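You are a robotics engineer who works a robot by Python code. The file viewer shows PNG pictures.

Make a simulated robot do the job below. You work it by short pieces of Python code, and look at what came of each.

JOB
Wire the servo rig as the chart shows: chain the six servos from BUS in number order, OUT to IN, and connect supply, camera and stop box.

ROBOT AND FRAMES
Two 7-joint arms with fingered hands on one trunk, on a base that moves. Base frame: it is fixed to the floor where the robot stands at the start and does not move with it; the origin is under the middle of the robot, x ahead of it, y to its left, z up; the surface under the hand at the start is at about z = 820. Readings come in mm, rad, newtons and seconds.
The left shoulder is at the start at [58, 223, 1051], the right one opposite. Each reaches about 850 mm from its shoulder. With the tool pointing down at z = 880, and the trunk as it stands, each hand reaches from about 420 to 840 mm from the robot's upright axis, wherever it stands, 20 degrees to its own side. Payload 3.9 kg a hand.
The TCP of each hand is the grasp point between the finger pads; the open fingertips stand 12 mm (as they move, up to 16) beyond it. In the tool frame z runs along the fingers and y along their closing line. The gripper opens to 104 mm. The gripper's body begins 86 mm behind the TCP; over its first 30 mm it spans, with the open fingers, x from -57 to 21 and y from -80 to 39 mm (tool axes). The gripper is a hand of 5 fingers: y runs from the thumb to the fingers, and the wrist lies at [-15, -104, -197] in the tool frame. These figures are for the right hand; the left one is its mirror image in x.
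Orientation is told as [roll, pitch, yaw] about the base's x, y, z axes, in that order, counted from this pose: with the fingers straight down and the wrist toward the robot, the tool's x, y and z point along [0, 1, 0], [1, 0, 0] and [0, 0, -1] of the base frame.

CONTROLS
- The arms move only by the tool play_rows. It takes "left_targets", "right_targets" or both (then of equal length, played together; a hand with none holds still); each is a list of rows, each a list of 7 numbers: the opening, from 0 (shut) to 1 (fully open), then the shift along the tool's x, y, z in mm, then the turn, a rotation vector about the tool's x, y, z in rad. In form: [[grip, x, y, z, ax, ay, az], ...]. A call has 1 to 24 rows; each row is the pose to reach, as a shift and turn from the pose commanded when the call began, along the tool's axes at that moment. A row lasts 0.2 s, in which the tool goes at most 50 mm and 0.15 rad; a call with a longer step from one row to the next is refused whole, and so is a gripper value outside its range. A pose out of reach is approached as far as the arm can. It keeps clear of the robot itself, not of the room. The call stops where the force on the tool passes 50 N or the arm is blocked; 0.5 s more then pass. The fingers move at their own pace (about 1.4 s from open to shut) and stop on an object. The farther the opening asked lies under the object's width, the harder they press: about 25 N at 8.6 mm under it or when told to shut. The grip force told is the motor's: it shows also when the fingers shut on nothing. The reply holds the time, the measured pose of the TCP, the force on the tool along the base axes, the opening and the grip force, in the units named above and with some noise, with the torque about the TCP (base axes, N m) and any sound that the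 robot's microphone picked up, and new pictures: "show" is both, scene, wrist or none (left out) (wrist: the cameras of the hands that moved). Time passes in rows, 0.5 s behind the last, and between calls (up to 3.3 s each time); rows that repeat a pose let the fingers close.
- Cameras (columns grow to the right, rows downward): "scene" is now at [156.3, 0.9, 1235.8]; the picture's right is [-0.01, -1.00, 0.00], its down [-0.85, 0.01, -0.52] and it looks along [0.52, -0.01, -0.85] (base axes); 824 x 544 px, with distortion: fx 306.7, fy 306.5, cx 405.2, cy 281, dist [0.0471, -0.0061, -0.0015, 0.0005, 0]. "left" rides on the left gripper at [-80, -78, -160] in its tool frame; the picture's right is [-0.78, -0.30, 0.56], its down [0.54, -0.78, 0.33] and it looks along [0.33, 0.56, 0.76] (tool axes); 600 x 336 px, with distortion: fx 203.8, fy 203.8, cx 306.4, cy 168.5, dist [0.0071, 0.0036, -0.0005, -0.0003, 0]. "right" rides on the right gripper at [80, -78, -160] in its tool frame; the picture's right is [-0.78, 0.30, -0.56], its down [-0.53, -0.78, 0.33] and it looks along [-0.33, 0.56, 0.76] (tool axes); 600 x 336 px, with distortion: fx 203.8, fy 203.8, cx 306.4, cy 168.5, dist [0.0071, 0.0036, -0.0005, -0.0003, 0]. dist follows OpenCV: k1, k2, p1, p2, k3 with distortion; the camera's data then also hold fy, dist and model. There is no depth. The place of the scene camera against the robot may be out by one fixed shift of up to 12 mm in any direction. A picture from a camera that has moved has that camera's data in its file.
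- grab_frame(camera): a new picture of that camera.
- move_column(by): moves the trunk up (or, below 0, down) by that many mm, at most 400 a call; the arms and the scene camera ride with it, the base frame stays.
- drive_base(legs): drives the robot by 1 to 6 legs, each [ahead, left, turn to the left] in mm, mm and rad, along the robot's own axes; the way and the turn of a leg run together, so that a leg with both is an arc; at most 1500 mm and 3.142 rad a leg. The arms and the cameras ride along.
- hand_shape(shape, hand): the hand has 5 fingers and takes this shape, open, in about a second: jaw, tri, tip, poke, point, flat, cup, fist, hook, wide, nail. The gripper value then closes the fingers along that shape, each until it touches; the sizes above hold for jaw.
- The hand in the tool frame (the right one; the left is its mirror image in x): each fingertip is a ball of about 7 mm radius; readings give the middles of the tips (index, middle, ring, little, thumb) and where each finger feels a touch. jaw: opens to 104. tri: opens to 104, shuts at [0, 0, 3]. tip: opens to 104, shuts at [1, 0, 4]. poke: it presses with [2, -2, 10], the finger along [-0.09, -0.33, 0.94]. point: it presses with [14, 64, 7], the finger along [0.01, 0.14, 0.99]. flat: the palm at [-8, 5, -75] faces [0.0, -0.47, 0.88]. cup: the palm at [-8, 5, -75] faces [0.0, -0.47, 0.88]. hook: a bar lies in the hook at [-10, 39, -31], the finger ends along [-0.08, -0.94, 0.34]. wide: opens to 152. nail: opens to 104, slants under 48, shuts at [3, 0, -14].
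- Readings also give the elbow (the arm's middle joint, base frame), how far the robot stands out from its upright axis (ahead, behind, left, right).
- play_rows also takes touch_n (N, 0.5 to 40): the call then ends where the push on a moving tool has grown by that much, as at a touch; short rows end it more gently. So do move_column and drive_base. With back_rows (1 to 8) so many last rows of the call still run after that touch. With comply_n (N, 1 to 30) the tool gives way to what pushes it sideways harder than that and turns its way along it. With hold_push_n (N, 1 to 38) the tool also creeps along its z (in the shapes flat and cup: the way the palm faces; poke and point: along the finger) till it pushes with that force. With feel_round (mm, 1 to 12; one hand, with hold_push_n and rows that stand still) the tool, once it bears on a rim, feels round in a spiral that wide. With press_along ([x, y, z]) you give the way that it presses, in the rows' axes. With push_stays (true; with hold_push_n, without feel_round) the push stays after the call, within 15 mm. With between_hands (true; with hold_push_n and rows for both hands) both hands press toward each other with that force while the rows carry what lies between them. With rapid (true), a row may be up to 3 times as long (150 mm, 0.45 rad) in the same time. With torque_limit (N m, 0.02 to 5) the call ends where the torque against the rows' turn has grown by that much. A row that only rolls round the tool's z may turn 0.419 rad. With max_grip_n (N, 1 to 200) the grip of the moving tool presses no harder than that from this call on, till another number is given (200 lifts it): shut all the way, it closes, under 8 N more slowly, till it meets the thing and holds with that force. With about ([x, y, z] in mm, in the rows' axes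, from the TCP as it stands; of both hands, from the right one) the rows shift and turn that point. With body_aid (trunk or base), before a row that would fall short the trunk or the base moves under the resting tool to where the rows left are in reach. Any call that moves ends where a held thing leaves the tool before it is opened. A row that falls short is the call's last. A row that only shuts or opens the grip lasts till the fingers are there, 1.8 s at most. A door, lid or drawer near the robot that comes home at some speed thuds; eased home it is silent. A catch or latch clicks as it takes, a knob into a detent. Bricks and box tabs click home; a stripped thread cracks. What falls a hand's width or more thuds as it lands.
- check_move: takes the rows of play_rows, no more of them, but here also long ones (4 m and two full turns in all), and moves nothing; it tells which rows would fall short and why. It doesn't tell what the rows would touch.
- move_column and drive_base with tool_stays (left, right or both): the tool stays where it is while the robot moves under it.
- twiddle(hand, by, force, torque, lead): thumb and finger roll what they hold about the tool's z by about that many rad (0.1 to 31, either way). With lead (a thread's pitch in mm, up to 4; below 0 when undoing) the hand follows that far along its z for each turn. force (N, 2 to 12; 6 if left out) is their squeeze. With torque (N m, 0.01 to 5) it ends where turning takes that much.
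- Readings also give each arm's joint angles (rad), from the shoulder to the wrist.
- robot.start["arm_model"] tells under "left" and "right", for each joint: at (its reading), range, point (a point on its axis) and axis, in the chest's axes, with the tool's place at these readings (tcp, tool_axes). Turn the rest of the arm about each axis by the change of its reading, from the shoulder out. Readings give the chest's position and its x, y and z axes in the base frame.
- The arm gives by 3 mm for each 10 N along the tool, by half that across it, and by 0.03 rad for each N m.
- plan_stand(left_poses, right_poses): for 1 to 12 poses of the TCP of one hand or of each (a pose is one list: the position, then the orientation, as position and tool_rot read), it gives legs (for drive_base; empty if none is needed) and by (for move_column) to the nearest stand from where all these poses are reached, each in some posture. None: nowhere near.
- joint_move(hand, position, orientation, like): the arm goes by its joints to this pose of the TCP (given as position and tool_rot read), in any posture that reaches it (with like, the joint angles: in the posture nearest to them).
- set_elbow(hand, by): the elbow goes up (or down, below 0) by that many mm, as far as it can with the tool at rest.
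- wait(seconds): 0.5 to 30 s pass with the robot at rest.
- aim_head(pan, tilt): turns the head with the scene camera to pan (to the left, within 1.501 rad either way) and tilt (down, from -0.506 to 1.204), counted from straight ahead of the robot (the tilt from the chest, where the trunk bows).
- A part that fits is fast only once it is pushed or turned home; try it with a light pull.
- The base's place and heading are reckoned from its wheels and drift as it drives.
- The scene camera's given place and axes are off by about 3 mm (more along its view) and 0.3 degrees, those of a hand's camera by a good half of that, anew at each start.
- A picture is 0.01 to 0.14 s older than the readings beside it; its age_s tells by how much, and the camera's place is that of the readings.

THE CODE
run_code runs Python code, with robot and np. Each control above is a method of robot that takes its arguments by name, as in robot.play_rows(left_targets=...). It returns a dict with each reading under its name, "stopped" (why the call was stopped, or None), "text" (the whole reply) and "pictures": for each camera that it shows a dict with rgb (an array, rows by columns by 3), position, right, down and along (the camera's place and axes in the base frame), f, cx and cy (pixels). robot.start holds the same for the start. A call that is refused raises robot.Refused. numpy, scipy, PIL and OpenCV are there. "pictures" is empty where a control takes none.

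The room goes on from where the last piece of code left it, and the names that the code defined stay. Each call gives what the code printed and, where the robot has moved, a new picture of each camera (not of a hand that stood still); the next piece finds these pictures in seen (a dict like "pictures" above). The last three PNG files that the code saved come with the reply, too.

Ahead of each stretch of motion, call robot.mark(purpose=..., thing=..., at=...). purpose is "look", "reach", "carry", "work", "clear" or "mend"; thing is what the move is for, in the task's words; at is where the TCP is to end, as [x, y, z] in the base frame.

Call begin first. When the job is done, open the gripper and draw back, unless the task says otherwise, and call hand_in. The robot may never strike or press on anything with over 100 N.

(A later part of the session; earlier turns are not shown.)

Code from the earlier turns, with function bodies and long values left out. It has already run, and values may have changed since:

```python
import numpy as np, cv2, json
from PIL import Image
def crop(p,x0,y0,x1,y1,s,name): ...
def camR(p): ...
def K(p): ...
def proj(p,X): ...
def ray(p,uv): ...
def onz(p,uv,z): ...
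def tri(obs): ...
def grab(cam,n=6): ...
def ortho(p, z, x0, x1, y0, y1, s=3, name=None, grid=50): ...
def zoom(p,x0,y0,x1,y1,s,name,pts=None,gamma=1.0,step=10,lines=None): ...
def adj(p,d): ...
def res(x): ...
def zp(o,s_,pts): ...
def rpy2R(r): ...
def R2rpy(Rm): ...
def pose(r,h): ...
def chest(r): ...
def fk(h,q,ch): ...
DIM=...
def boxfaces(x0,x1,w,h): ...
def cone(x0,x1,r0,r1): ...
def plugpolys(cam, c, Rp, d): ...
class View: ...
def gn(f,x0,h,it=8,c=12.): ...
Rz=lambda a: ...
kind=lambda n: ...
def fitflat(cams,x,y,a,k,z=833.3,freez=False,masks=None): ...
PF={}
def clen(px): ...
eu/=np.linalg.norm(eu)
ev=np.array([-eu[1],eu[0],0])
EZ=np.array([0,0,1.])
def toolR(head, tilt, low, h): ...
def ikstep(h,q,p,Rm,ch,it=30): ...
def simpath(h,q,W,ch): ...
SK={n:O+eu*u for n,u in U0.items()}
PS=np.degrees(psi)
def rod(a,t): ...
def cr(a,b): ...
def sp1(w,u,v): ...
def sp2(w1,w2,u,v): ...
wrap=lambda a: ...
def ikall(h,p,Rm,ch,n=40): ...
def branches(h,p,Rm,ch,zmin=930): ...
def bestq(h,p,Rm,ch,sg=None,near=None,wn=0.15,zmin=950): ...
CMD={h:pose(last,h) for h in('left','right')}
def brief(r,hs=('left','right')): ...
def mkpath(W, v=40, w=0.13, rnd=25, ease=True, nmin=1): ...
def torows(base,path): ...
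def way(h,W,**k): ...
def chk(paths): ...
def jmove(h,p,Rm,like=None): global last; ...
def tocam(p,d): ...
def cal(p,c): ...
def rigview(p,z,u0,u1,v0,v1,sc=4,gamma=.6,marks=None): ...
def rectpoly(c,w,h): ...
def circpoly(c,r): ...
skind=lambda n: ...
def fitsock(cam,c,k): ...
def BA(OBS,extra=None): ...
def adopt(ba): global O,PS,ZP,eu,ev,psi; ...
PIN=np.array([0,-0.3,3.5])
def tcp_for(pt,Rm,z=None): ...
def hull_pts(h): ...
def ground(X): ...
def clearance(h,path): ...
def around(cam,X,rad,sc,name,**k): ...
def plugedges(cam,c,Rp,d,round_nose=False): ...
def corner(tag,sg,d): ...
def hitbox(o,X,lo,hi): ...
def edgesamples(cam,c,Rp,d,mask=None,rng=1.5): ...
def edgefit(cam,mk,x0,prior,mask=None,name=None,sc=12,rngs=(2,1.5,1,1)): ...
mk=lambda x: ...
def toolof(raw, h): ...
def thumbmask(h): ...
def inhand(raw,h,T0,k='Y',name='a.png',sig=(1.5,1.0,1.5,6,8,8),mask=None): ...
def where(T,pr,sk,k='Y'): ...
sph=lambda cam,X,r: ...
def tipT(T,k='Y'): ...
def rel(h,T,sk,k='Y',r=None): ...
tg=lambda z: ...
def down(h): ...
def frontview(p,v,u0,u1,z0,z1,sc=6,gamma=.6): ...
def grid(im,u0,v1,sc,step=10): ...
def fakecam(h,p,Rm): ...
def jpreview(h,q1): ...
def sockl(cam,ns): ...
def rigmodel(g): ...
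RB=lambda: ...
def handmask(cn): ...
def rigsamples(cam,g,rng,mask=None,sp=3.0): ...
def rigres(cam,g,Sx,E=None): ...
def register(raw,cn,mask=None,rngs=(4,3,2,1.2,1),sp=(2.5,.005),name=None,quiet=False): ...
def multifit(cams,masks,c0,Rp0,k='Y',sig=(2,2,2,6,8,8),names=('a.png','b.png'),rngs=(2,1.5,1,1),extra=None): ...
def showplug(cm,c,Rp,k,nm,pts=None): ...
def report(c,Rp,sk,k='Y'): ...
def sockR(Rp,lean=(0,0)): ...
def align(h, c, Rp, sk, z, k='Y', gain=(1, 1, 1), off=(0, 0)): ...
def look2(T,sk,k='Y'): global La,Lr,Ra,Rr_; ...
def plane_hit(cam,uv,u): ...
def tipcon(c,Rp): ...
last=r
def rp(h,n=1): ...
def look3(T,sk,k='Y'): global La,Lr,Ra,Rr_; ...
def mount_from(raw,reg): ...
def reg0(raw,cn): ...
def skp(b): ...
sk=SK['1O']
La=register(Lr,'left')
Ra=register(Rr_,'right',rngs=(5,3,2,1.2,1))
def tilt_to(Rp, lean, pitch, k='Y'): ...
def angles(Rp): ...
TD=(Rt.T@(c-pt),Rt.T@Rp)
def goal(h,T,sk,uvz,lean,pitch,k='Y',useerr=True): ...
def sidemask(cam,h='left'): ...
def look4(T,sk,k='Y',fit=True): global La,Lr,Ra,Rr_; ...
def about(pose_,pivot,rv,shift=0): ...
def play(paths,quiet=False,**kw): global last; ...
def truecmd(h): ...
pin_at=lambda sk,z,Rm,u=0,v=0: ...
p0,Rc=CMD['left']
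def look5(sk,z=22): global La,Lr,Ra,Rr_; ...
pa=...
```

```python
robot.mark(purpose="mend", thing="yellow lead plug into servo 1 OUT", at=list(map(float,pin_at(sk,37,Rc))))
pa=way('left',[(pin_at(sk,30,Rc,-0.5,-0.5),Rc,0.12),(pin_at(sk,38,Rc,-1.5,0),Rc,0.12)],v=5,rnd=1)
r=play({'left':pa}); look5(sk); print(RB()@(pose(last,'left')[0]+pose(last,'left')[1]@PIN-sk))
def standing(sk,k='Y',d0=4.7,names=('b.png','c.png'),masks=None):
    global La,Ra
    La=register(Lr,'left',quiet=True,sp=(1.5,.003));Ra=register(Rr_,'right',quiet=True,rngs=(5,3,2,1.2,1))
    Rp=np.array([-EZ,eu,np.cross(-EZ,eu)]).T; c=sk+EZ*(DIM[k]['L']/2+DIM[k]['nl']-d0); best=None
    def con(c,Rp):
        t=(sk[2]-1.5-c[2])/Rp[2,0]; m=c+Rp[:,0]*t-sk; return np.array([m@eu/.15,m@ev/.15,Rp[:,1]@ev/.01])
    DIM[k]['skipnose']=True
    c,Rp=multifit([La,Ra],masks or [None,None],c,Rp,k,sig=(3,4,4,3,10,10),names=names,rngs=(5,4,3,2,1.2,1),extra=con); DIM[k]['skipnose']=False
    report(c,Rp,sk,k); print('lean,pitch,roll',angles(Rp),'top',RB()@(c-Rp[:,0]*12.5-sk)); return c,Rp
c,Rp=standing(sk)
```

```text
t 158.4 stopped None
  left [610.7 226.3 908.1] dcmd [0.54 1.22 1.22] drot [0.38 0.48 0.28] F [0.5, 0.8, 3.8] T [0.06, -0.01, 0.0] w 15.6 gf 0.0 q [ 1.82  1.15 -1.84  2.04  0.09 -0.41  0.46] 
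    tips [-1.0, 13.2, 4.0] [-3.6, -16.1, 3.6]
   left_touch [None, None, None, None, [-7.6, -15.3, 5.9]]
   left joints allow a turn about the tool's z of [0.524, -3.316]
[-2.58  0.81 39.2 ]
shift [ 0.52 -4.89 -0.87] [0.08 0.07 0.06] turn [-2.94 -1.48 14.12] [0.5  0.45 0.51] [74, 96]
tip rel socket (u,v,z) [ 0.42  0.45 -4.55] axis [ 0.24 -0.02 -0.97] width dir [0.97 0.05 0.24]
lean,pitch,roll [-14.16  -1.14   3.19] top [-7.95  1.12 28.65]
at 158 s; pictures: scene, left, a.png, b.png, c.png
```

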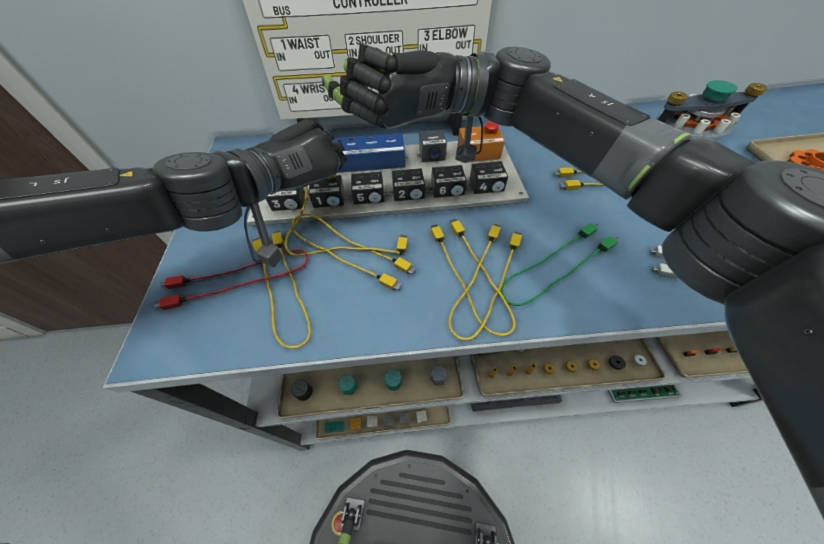

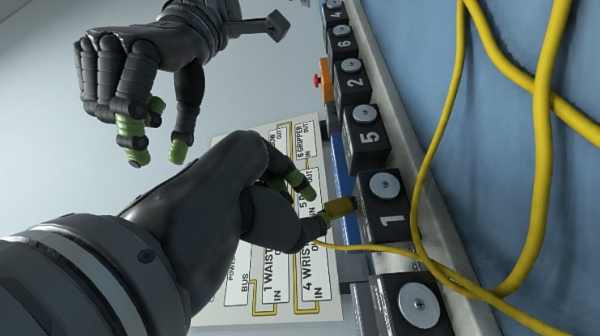

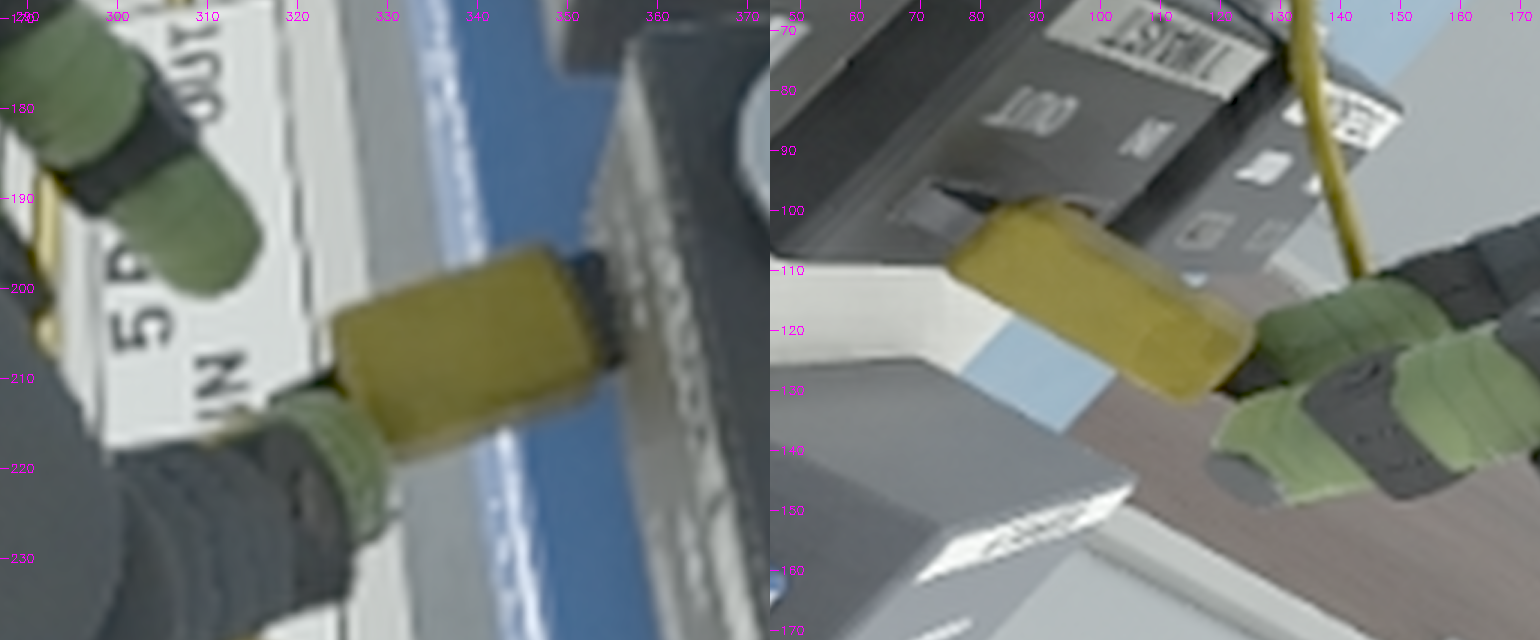

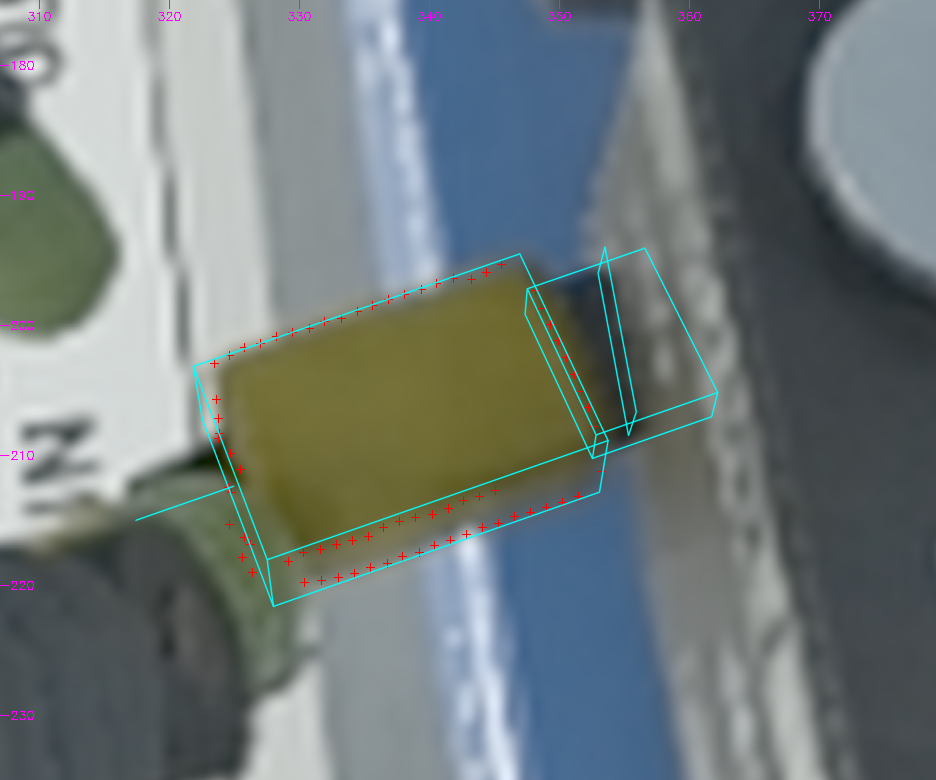

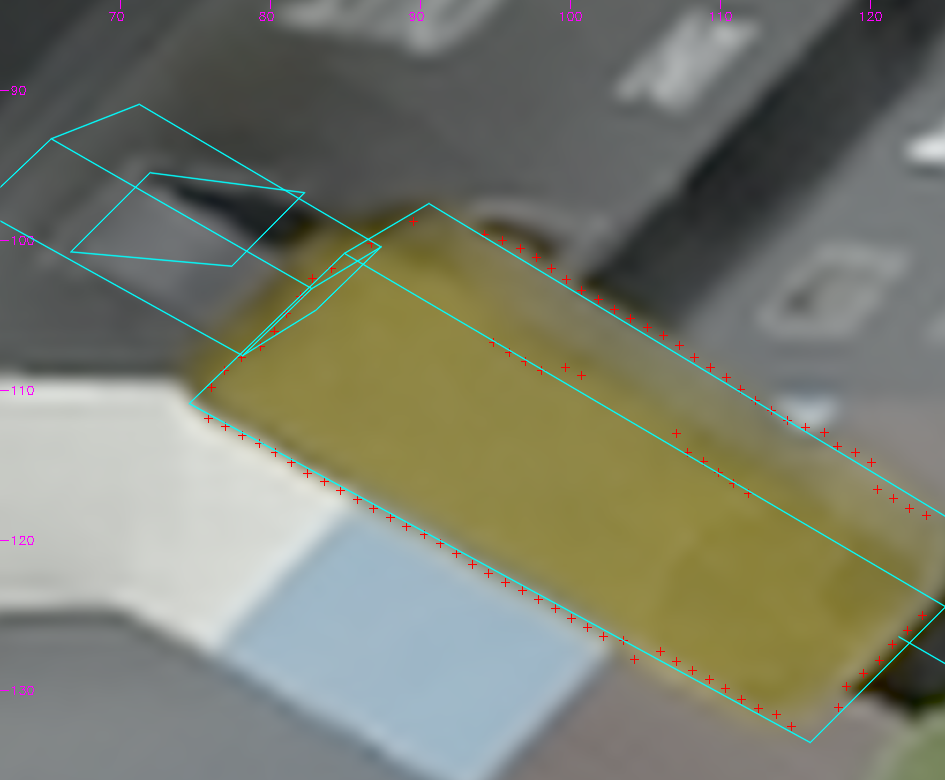

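```python
pa=way('left',[(pin_at(sk,38,Rc,-2.5,0),Rc,0.0),(pin_at(sk,36.5,Rc,-0.5,0),Rc,0.0)],v=1,rnd=0,nmin=4)
r=play({'left':pa+[pa[-1]]},max_grip_n=15); look5(sk); print(RB()@(pose(last,'left')[0]+pose(last,'left')[1]@PIN-sk))
c,Rp=standing(sk,names=(None,None))
```

```text
t 160.6 stopped None
  left [609.2 225.6 906.2] dcmd [-1.2   1.49  0.82] drot [0.31 0.52 0.32] F [-0.8, -0.3, 2.6] T [-0.02, 0.0, 0.0] w 13.0 gf 5.1 q [ 1.8   1.15 -1.83  2.04  0.07 -0.42  0.47] 
    tips [-2.2, 7.2, 2.2] [0.9, -9.2, 0.3]
   left_touch [[0.3, 0.7, 5.3], None, None, None, [-3.2, -6.2, 3.7]]
   left joints allow a turn about the tool's z of [0.524, -3.316]
[-2.26 -0.82 37.3 ]
shift [-0.22 -1.14 -1.36] [0.07 0.06 0.04] turn [-3.78 -3.81  3.23] [0.45 0.33 0.34] [76, 106]
tip rel socket (u,v,z) [ 0.13 -0.04 -4.39] axis [ 0.06 -0.06 -1.  ] width dir [1.   0.07 0.05]
lean,pitch,roll [-3.35 -3.7   3.89] top [-1.87  2.16 29.73]
at 161 s; pictures: scene, left, a.png
```

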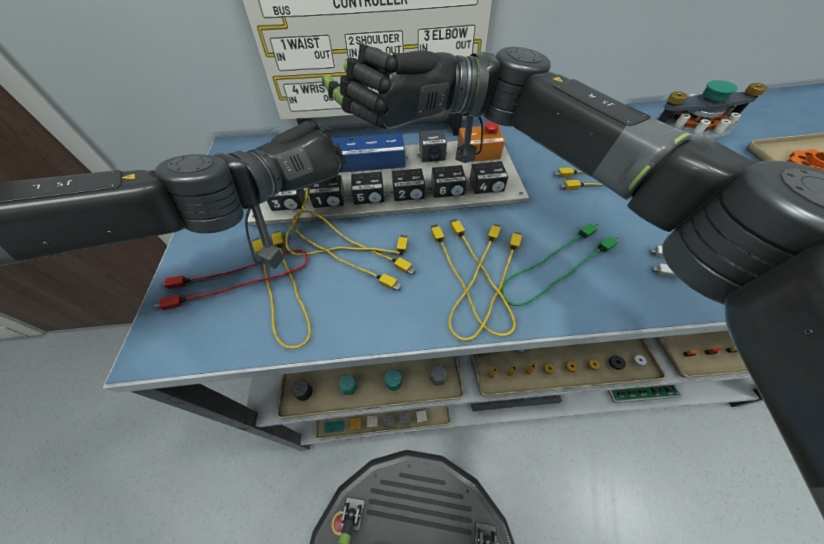

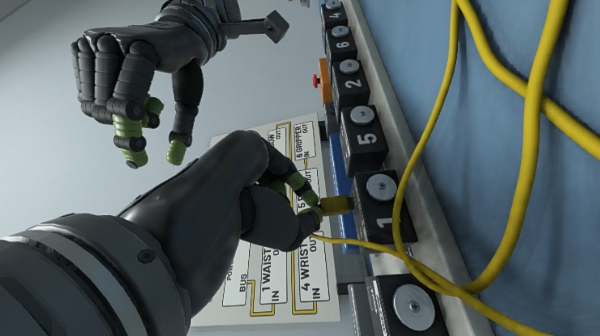

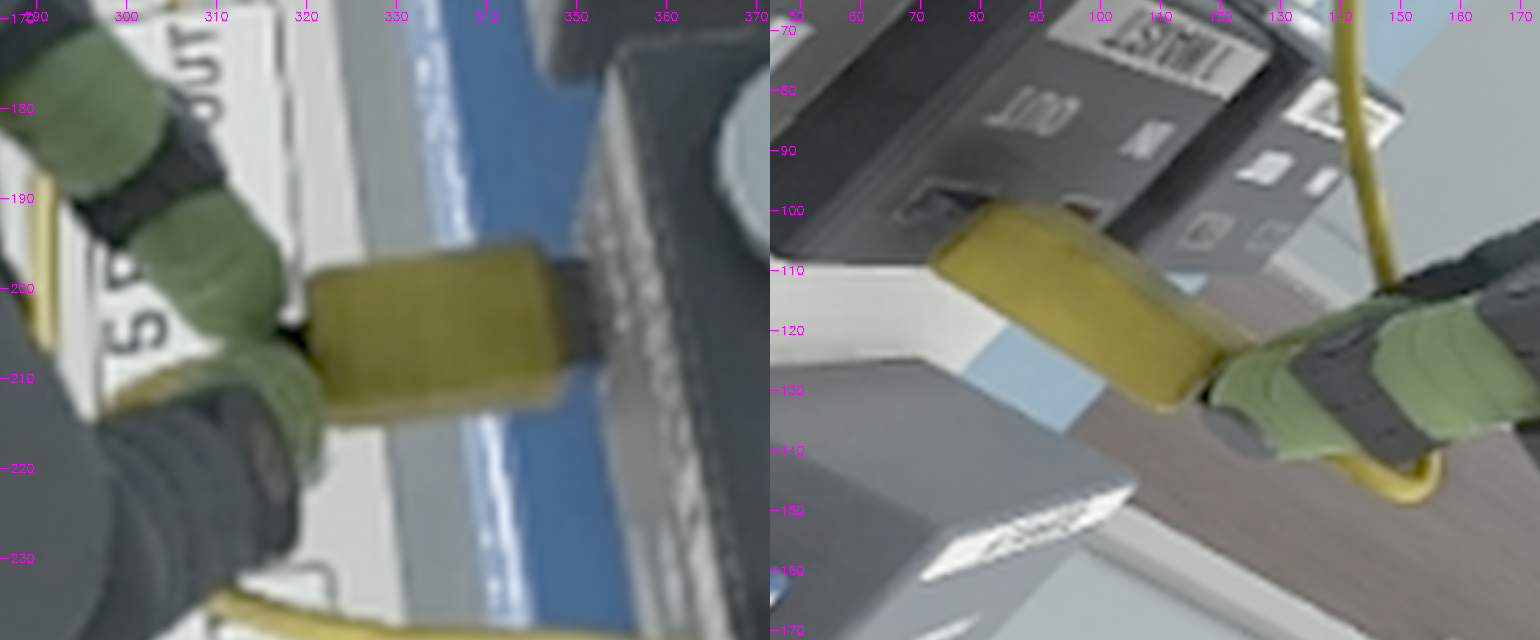

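```python
robot.mark(purpose="work", thing="yellow lead plug into servo 1 OUT", at=list(map(float,pin_at(sk,31,Rc))))
pa=way('left',[(pin_at(sk,34.5,Rc,0.5,-1.8),),(pin_at(sk,28,Rc,0.5,-3),)],v=1.5,rnd=0,ease=False)
r=play({'left':pa},max_grip_n=200); look5(sk); print(RB()@(pose(last,'left')[0]+pose(last,'left')[1]@PIN-sk))
c,Rp=standing(sk,names=(None,None))
```

```text
t 162.2 stopped None
  left [606.7 223.7 901.8] dcmd [-1.03  1.28  4.92] drot [0.25 0.15 0.18] F [-1.5, 0.7, 10.3] T [0.02, 0.01, 0.01] w 12.8 gf 5.5 q [ 1.77  1.15 -1.81  2.04  0.04 -0.43  0.49] 
    tips [-2.2, 7.2, 2.2] [4.0, -6.9, -0.1]
   left_touch [[-3.1, 5.2, 5.4], None, None, None, [-1.5, -8.2, 3.2]]
   left joints allow a turn about the tool's z of [0.524, -3.316]
[-1.01 -3.69 32.92]
shift [ 0.82  0.36 -0.39] [0.07 0.06 0.05] turn [-2.12 -0.95 -3.27] [0.49 0.34 0.45] [73, 112]
tip rel socket (u,v,z) [-0.88  0.   -5.48] axis [-0.06 -0.02 -1.  ] width dir [ 1.    0.04 -0.06]
lean,pitch,roll [ 3.25 -1.01  2.1 ] top [ 1.07  0.61 28.71]
at 162 s; pictures: scene, left, a.png
```

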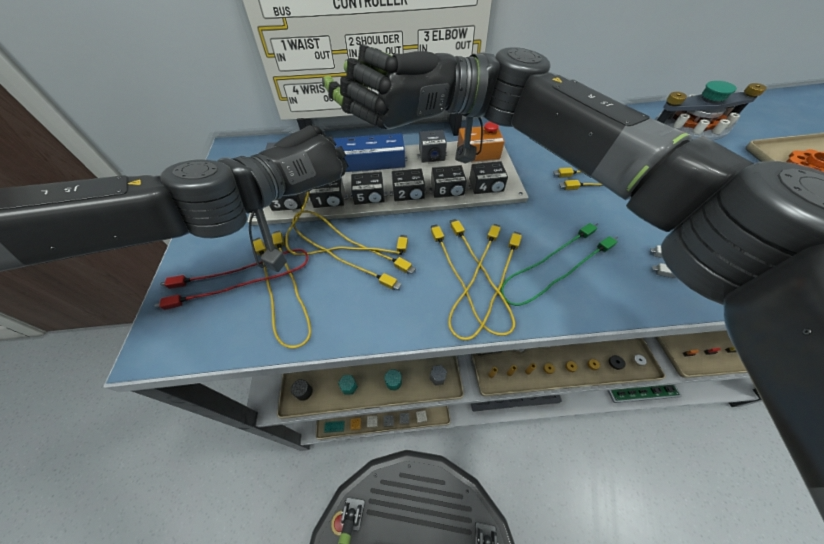

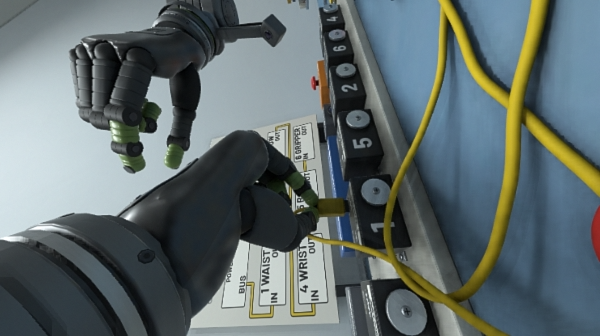

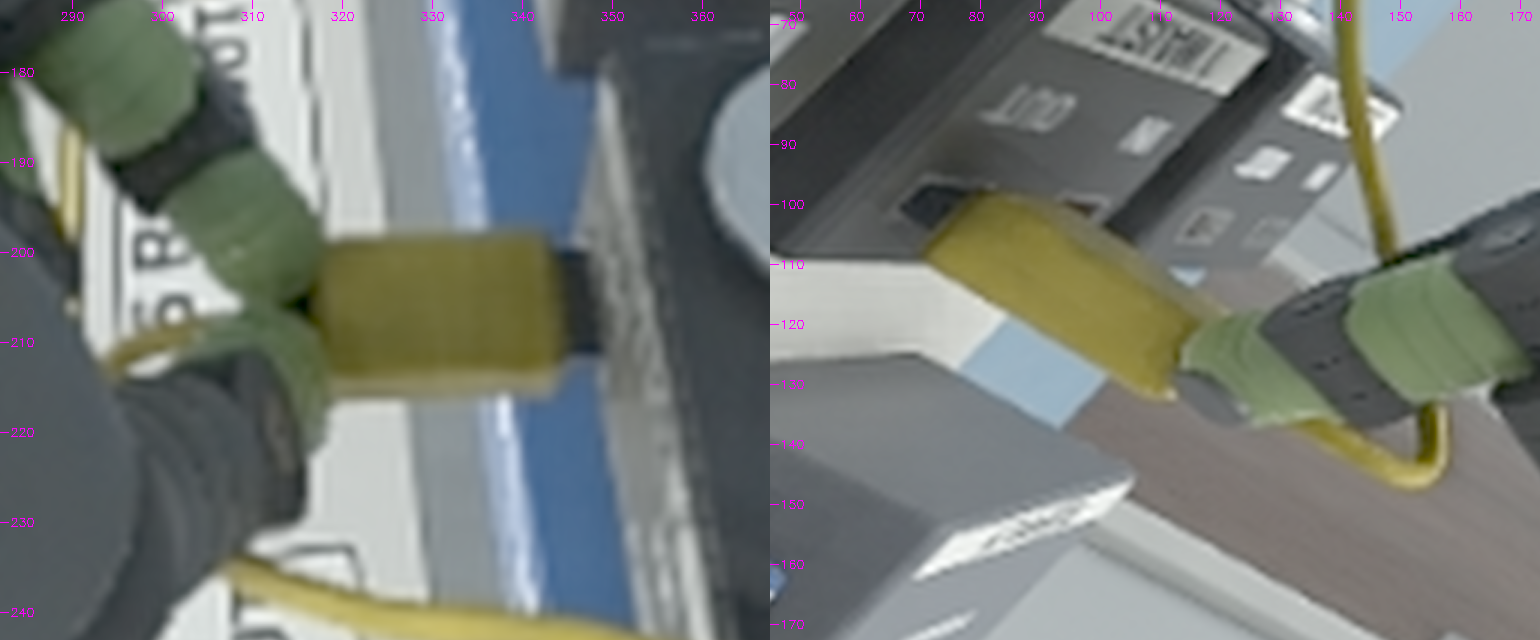

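```python
pa=way('left',[(pin_at(sk,20.5,Rc,-0.7,-3.5),)],v=1.5,rnd=0,ease=False)
r=play({'left':pa}); look5(sk); print(RB()@(pose(last,'left')[0]+pose(last,'left')[1]@PIN-sk))
c,Rp=standing(sk,names=(None,None),d0=7)
```

```text
t 163.8 stopped None
  left [607.2 222.7 897.4] dcmd [ 0.24 -0.76  8.02] drot [ 0.26 -0.08  0.18] F [-0.5, 0.4, 13.3] T [0.03, -0.03, 0.0] w 12.9 gf 4.9 q [ 1.74  1.15 -1.79  2.04  0.   -0.43  0.51] 
    tips [-1.1, 7.7, 2.1] [4.0, -6.9, -0.1]
   left_touch [[-4.7, 6.3, 3.7], None, None, None, [-0.2, -7.0, 3.6]]
   left joints allow a turn about the tool's z of [0.524, -3.491]
   heard snap
[ 0.08 -3.44 28.53]
shift [2.84 2.   0.53] [0.09 0.07 0.05] turn [-3.63  1.75 -2.82] [0.5  0.38 0.43] [73, 99]
tip rel socket (u,v,z) [ 0.9  0.1 -9.8] axis [-0.05  0.03 -1.  ] width dir [ 1.    0.06 -0.05]
lean,pitch,roll [2.88 1.66 3.67] top [ 2.62 -0.89 24.39]
at 164 s; pictures: scene, left, a.png
```

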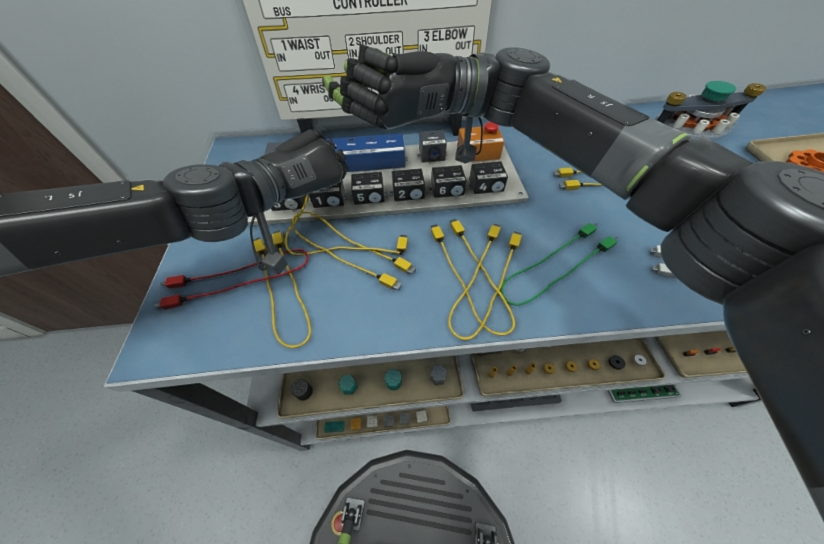

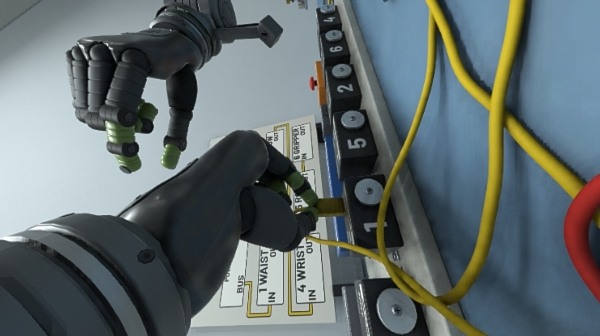

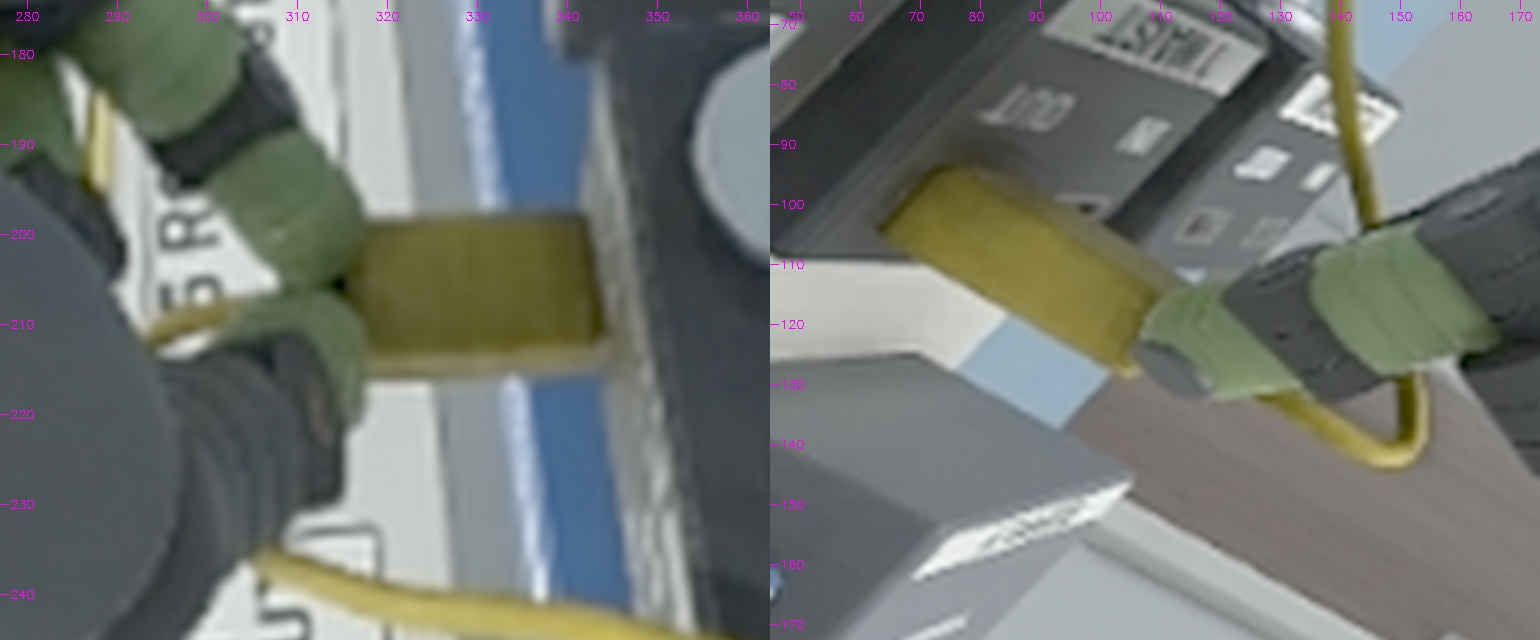

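```python
ZT=821.0; ZP=826.0
def scene(n=5,reg=False):
    global Sn,Sraw
    Sraw=grab('scene',n); Sn=cal(Sraw,'scene'); return Sn
scene(); ortho(Sn,828,280,720,-300,480,2,'a.png')
def upd(n,x,y,a,cams=None,freez=False):
    f_,e=fitflat(cams or [Sn],x,y,a,kind(n),z=ZP,freez=freez); PF[n]=f_; print(n,f_,round(e,1)); return f_
for k in DIM: DIM[k]['skipnose']=False
for n in('D1','D2','E1','E2','G1'): upd(n,*PF[n][[0,1,3]])
print(onz(Sn,[(402,242),(409,266),(391,282)],829))
```

```text
D1 [538.84  22.88 826.    24.56] 6.2
D2 [557.15 -10.95 826.    28.43] 6.2
E1 [552.38 -73.66 826.   -16.8 ] 6.1
E2 [ 537.55 -108.77  826.    -14.66] 6.3
G1 [ 576.55 -230.29  826.    -47.29] 3.0
[[509.63  80.87 829.  ]
 [459.88  61.62 829.  ]
 [425.01  85.29 829.  ]]
at 164 s; pictures: a.png
```

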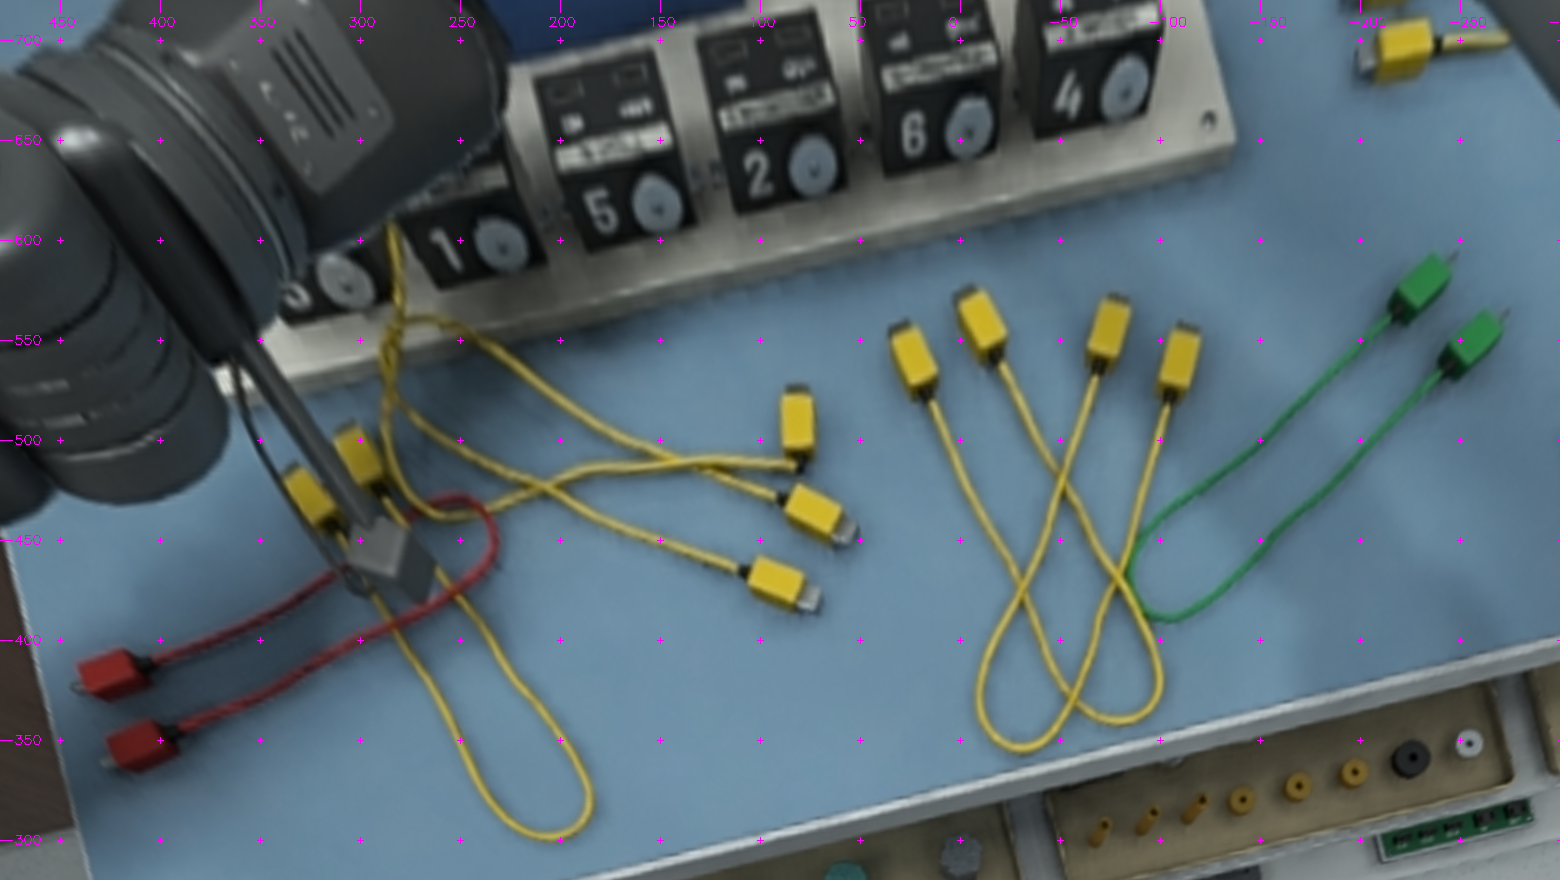

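```python
upd('A2',509,81,2); upd('B1',465,74,-118); upd('B2',429,94,-112); upd('C2',492,300,20)
def pairs(h,pg,Rg,ps,Rs,ch,top=2):
    A=[s for s in ikall(h,pg,Rg,ch,50) if s[2][2]>930 and s[0][1]<1.75]; B=[s for s in ikall(h,ps,Rs,ch,50) if s[2][2]>950 and s[0][1]<1.75]; out=[]
    for sg in(1,-1):
        c_=[(min(a[1],b[1],.5)-0.04*np.linalg.norm(a[0]-b[0]),a,b) for a in A if a[0][5]*sg>0 for b in B if b[0][5]*sg>0]
        if c_: out.append(max(c_,key=lambda t:t[0]))
    return sorted(out,key=lambda t:-t[0])
ch=chest(last)
for n,s_ in(('A2','2I'),('B2','5O'),('C1','1I'),('D1','3I'),('E1','5I')):
    for h_ in('left','right'):
        for dz in(0,100,200):
            o=pairs(h_,PF[n][:3]+EZ*5,toolR(PF[n][3],30,'little',h_),SK[s_]+EZ*25,toolR(PS,60,'index',h_),(ch[0]+EZ*dz,ch[1]))
            print(n,h_,dz,' | '.join('%s m%.2f -> %s m%.2f'%(a[0].round(1),a[1],b[0][4:].round(1),b[1]) for _,a,b in o))
```

```text
A2 [506.92  80.91 826.     0.8 ] 11.2
B1 [ 463.39   73.38  826.   -117.43] 8.0
B2 [ 428.53   91.54  826.   -112.26] 6.8
C2 [489.65 298.79 826.    30.31] 9.8
A2 left 0 [ 2.1  0.1 -2.1  1.8 -1.7  1.7  0.3] m0.33 -> [-2.6  0.8  2.8] m0.24 | [ 2.2 -0.  -2.3  1.8  1.5 -1.6 -2.9] m0.14 -> [ 0.5 -0.8 -0.4] m0.64
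A2 left 100 [ 1.9  0.  -2.3  1.7  1.3 -1.6 -2.8] m0.22 -> [ 0.3 -0.7 -0.5] m0.73 | [ 1.6  0.2 -1.9  1.7 -2.1  1.9  0.2] m0.10 -> [-2.8  0.7  2.6] m0.06
A2 left 200 [ 1.6  0.  -2.3  1.5  1.1 -1.6 -2.8] m0.21 -> [ 0.4 -0.6 -1.2] m0.66 | [ 0.5 -0.1 -0.7  1.5  2.4  1.8 -0.9] m0.17 -> [ 2.7  0.7 -2. ] m0.15
A2 right 0 [ 1.9 -0.3 -1.9  1.3 -1.8  1.9  0.1] m0.08 -> [-2.2  0.6  2.2] m0.69
A2 right 100 [ 1.6 -0.3 -1.9  1.2 -2.   1.9  0.1] m0.07 -> [-2.3  0.6  1.9] m0.58 | [ 1.7 -0.4 -2.   1.2  1.2 -1.8 -3. ] m0.02 -> [ 0.9 -0.6 -1.3] m0.58
A2 right 200 [ 1.1 -0.3 -1.6  0.9 -2.7  1.9 -0.1] m0.06 -> [-2.4  0.8  1. ] m0.15 | [ 1.  -0.3 -1.4  0.9  0.1 -1.9  2.9] m0.06 -> [-1.  -0.4  1.8] m0.10
B2 left 0 [ 2.1  1.  -2.1  2.2  1.2 -0.5  1.2] m0.30 -> [ 0.2 -0.5  0.5] m0.31 | [ 2.2  1.  -2.3  2.2 -2.   0.4 -1.9] m0.30 -> [-2.5  0.8  2.7] m0.27
B2 left 100 [ 1.7  1.  -2.   2.1  0.8 -0.4  1.4] m0.42 -> [-0.1 -0.6  0.7] m0.42 | [ 1.8  0.9 -2.3  2.1 -2.5  0.3 -1.5] m0.31 -> [-2.7  0.7  2.5] m0.16
B2 left 200 [ 1.4  0.9 -2.   1.9  0.4 -0.3  1.6] m0.52 -> [-0.4 -0.6  0.8] m0.52 | [ 1.3  0.9 -1.8  1.9 -2.5  0.3 -1.9] m0.35 -> [-2.6  0.7  1.8] m0.26
B2 right 0 
B2 right 100 
B2 right 200 
C1 left 0 [ 2.2  0.6 -2.4  2.   1.5 -1.7 -2.7] m0.21 -> [ 0.8 -0.5 -0.5] m0.52 | [ 2.2  0.6 -2.4  2.  -1.7  1.7  0.4] m0.21 -> [-2.4  0.5  2.6] m0.36
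C1 left 100 [ 1.9  0.6 -2.3  1.9 -1.9  1.7  0.5] m0.27 -> [-2.4  0.6  2.2] m0.49 | [ 1.9  0.6 -2.3  1.9  1.2 -1.7 -2.7] m0.27 -> [ 0.8 -0.6 -1. ] m0.62
C1 left 200 [ 1.6  0.6 -2.1  1.7 -2.1  1.7  0.5] m0.32 -> [-2.3  0.5  1.7] m0.59 | [ 1.6  0.6 -2.1  1.7  1.  -1.7 -2.7] m0.32 -> [ 0.9 -0.5 -1.4] m0.81
C1 right 0 
C1 right 100 
C1 right 200 
D1 left 0 [ 2.  -0.2 -2.1  1.2 -1.4  1.8  0.3] m0.17 -> [-2.   0.3  2.3] m0.56 | [ 2.  -0.2 -2.1  1.2  1.7 -1.8 -2.9] m0.15 -> [ 1.2 -0.3 -0.9] m0.56
D1 left 100 [ 1.7 -0.2 -2.1  1.1  1.5 -1.8 -2.8] m0.16 -> [ 1.1 -0.6 -1.4] m0.65 | [ 1.7 -0.2 -2.1  1.1 -1.6  1.8  0.3] m0.16 -> [-2.   0.6  1.8] m0.65
D1 left 200 [ 1.3 -0.2 -1.8  0.8 -2.2  1.9  0.2] m0.15 -> [-2.   0.8  1.2] m0.85 | [ 1.5 -0.3 -2.1  0.8  1.3 -1.7 -2.9] m0.10 -> [ 1.1 -0.8 -1.9] m0.85
D1 right 0 [ 2.2 -0.2 -2.3  1.7 -1.8  1.3 -0. ] m0.25 -> [-2.4  0.5  2.7] m0.08 | [ 1.7  0.1 -1.7  1.7  0.9 -1.9  2.9] m0.12 -> [ 0.8 -0.5 -0.4] m0.08
D1 right 100 [ 2.  -0.2 -2.4  1.6 -1.9  1.3  0.1] m0.19 -> [-2.6  0.4  2.6] m0.05 | [ 1.2  0.1 -1.4  1.6  0.2 -2.   2.6] m0.06 -> [ 0.5 -0.4 -0.4] m0.05
D1 right 200 
E1 left 0 [ 1.9 -0.2 -1.9  1.4 -2.   1.7 -0.1] m0.21 -> [-2.5  0.7  2.6] m0.37 | [ 1.7 -0.1 -1.7  1.4  0.9 -1.9  2.9] m0.08 -> [-0.  -0.5  0.8] m0.10
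E1 left 100 [ 1.5 -0.2 -1.8  1.3 -2.3  1.8 -0.2] m0.22 -> [-2.6  0.7  2.4] m0.24 | [ 1.4 -0.2 -1.6  1.3  0.5 -1.9  2.8] m0.12 -> [-0.3 -0.5  0.9] m0.21
E1 left 200 [ 1.1 -0.2 -1.5  1.   0.2 -1.7  2.7] m0.20 -> [-0.6 -0.6  1.2] m0.21 | [ 1.3 -0.2 -1.8  1.  -2.6  1.7 -0.2] m0.18 -> [-2.5  0.6  1.8] m0.34
E1 right 0 [ 2.1 -0.1 -2.3  1.4 -1.5  1.7  0.2] m0.31 -> [-2.3  0.6  2.4] m0.50 | [ 2.  -0.  -2.1  1.4  1.6 -1.8 -2.9] m0.09 -> [ 0.8 -0.6 -0.8] m0.50
E1 right 100 [ 1.8 -0.1 -2.3  1.3 -1.7  1.7  0.3] m0.30 -> [-2.5  0.6  2.1] m0.40 | [ 1.9 -0.2 -2.4  1.3  1.6 -1.6 -2.8] m0.15 -> [ 0.7 -0.6 -1.1] m0.43
E1 right 200 [ 1.5 -0.1 -2.1  1.1 -2.   1.7  0.2] m0.30 -> [-2.4  0.5  1.6] m0.30 | [ 1.6 -0.2 -2.4  1.1  1.4 -1.5 -2.9] m0.14 -> [ 0.8 -0.5 -1.5] m0.30
at 164 s; pictures: none, as the robot has not moved
```

```python
import inspect, types
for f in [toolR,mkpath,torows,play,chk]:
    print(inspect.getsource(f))
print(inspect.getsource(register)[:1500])
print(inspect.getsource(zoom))
Sn=scene(); Image.fromarray(cv2.resize(Sn['rgb'],None,fx=2,fy=2,interpolation=cv2.INTER_CUBIC)).save('a.png')
Rr_=grab('right',3); Image.fromarray(cv2.resize(Rr_['rgb'],None,fx=2.5,fy=2.5,interpolation=cv2.INTER_CUBIC)).save('b.png')
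print(last['text'])
```

```text
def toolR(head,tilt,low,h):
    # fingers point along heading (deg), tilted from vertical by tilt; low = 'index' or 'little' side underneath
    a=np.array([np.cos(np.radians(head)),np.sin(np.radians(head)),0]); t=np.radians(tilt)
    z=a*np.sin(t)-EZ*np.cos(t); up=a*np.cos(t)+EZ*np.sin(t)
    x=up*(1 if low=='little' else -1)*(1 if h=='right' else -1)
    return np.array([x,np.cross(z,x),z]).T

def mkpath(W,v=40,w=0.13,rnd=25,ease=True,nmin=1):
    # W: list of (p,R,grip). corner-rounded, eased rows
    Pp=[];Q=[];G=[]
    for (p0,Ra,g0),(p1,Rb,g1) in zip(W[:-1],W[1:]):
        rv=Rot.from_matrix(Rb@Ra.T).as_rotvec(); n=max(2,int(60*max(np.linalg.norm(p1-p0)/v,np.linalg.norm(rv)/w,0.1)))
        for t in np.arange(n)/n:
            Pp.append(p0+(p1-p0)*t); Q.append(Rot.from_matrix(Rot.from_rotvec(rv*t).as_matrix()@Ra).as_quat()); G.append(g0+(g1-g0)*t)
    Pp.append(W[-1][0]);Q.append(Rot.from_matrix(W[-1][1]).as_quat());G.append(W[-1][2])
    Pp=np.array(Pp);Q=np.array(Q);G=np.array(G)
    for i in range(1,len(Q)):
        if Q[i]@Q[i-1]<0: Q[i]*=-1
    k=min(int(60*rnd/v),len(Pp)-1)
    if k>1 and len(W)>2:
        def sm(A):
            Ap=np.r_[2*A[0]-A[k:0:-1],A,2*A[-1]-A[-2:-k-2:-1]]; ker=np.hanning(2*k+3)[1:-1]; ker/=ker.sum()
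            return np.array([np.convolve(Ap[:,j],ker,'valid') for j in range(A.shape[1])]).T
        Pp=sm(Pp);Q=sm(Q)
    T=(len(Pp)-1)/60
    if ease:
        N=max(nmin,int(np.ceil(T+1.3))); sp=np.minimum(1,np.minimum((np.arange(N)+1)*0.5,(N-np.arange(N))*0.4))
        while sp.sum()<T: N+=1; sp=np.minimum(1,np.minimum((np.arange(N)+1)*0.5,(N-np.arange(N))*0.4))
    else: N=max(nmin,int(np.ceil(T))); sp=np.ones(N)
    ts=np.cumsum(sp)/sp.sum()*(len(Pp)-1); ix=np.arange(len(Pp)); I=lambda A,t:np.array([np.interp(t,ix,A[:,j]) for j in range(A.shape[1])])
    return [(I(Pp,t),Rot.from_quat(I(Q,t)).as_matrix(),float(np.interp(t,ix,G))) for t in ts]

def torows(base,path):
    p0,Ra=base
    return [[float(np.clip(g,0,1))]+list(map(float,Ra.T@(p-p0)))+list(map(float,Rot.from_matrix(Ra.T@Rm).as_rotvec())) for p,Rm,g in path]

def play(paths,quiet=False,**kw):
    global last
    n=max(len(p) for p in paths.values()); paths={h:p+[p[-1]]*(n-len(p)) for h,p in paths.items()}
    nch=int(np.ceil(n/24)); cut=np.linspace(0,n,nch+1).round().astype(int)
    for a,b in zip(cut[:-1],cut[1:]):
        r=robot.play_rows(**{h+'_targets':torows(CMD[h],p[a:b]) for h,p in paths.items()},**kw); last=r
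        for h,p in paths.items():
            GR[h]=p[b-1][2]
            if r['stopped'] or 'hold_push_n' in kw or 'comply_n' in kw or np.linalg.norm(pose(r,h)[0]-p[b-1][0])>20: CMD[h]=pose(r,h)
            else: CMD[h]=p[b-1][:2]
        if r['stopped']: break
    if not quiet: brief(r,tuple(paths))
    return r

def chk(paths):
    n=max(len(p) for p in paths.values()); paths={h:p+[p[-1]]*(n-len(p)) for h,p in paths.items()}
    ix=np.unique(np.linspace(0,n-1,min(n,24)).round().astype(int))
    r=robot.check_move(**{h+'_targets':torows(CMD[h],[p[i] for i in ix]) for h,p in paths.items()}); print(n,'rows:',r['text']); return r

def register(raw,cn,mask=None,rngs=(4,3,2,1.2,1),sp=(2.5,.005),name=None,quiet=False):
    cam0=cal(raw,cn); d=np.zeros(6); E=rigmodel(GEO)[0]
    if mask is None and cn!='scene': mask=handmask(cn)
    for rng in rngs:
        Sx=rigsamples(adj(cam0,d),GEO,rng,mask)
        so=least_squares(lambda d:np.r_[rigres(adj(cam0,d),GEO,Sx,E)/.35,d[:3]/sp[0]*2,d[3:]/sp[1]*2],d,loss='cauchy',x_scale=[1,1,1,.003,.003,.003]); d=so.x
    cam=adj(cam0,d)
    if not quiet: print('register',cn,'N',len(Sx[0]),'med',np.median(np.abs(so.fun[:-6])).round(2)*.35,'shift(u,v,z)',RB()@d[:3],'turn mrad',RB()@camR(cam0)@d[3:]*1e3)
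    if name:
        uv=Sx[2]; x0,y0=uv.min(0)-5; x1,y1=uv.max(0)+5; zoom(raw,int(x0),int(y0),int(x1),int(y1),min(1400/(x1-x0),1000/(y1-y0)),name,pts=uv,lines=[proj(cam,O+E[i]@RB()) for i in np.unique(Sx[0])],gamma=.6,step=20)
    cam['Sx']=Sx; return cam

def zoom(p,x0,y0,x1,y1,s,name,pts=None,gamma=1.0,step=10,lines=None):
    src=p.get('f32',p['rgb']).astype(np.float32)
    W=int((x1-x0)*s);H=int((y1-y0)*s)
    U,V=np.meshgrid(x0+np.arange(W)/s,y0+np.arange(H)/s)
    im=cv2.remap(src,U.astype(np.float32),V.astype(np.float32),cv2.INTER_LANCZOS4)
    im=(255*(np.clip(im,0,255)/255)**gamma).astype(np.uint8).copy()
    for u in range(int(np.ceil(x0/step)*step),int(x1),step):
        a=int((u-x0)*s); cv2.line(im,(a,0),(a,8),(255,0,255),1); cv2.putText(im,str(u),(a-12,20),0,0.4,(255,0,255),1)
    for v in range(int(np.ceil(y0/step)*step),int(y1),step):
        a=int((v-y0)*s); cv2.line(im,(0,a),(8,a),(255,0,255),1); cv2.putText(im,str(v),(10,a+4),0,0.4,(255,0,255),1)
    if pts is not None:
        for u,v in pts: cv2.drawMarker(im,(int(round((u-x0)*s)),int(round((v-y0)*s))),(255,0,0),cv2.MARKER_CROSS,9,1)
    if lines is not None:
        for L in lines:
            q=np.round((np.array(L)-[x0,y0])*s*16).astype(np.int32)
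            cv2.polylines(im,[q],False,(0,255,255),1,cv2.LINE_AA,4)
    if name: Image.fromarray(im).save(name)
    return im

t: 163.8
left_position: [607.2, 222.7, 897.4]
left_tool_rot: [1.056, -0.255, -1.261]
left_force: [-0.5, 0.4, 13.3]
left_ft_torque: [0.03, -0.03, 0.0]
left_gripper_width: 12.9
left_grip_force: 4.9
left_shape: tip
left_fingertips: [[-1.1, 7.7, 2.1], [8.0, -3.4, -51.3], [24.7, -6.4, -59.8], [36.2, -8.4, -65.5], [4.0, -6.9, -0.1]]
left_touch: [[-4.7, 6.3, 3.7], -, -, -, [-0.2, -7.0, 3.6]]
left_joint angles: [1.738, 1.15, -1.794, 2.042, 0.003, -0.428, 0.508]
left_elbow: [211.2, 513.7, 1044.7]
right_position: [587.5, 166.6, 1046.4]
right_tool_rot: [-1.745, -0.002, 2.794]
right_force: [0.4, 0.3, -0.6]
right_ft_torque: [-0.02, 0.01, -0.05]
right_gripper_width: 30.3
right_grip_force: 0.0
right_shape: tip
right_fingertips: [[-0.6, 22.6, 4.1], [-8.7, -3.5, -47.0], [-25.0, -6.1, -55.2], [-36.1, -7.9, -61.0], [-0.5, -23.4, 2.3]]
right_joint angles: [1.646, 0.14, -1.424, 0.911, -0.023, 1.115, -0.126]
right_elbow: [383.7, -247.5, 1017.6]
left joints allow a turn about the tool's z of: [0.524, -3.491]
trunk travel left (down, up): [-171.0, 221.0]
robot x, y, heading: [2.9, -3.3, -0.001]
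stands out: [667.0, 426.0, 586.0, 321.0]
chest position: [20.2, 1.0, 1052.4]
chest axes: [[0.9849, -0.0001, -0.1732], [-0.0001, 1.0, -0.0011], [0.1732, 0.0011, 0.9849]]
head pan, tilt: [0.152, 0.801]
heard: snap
at 164 s; pictures: a.png, b.png
```

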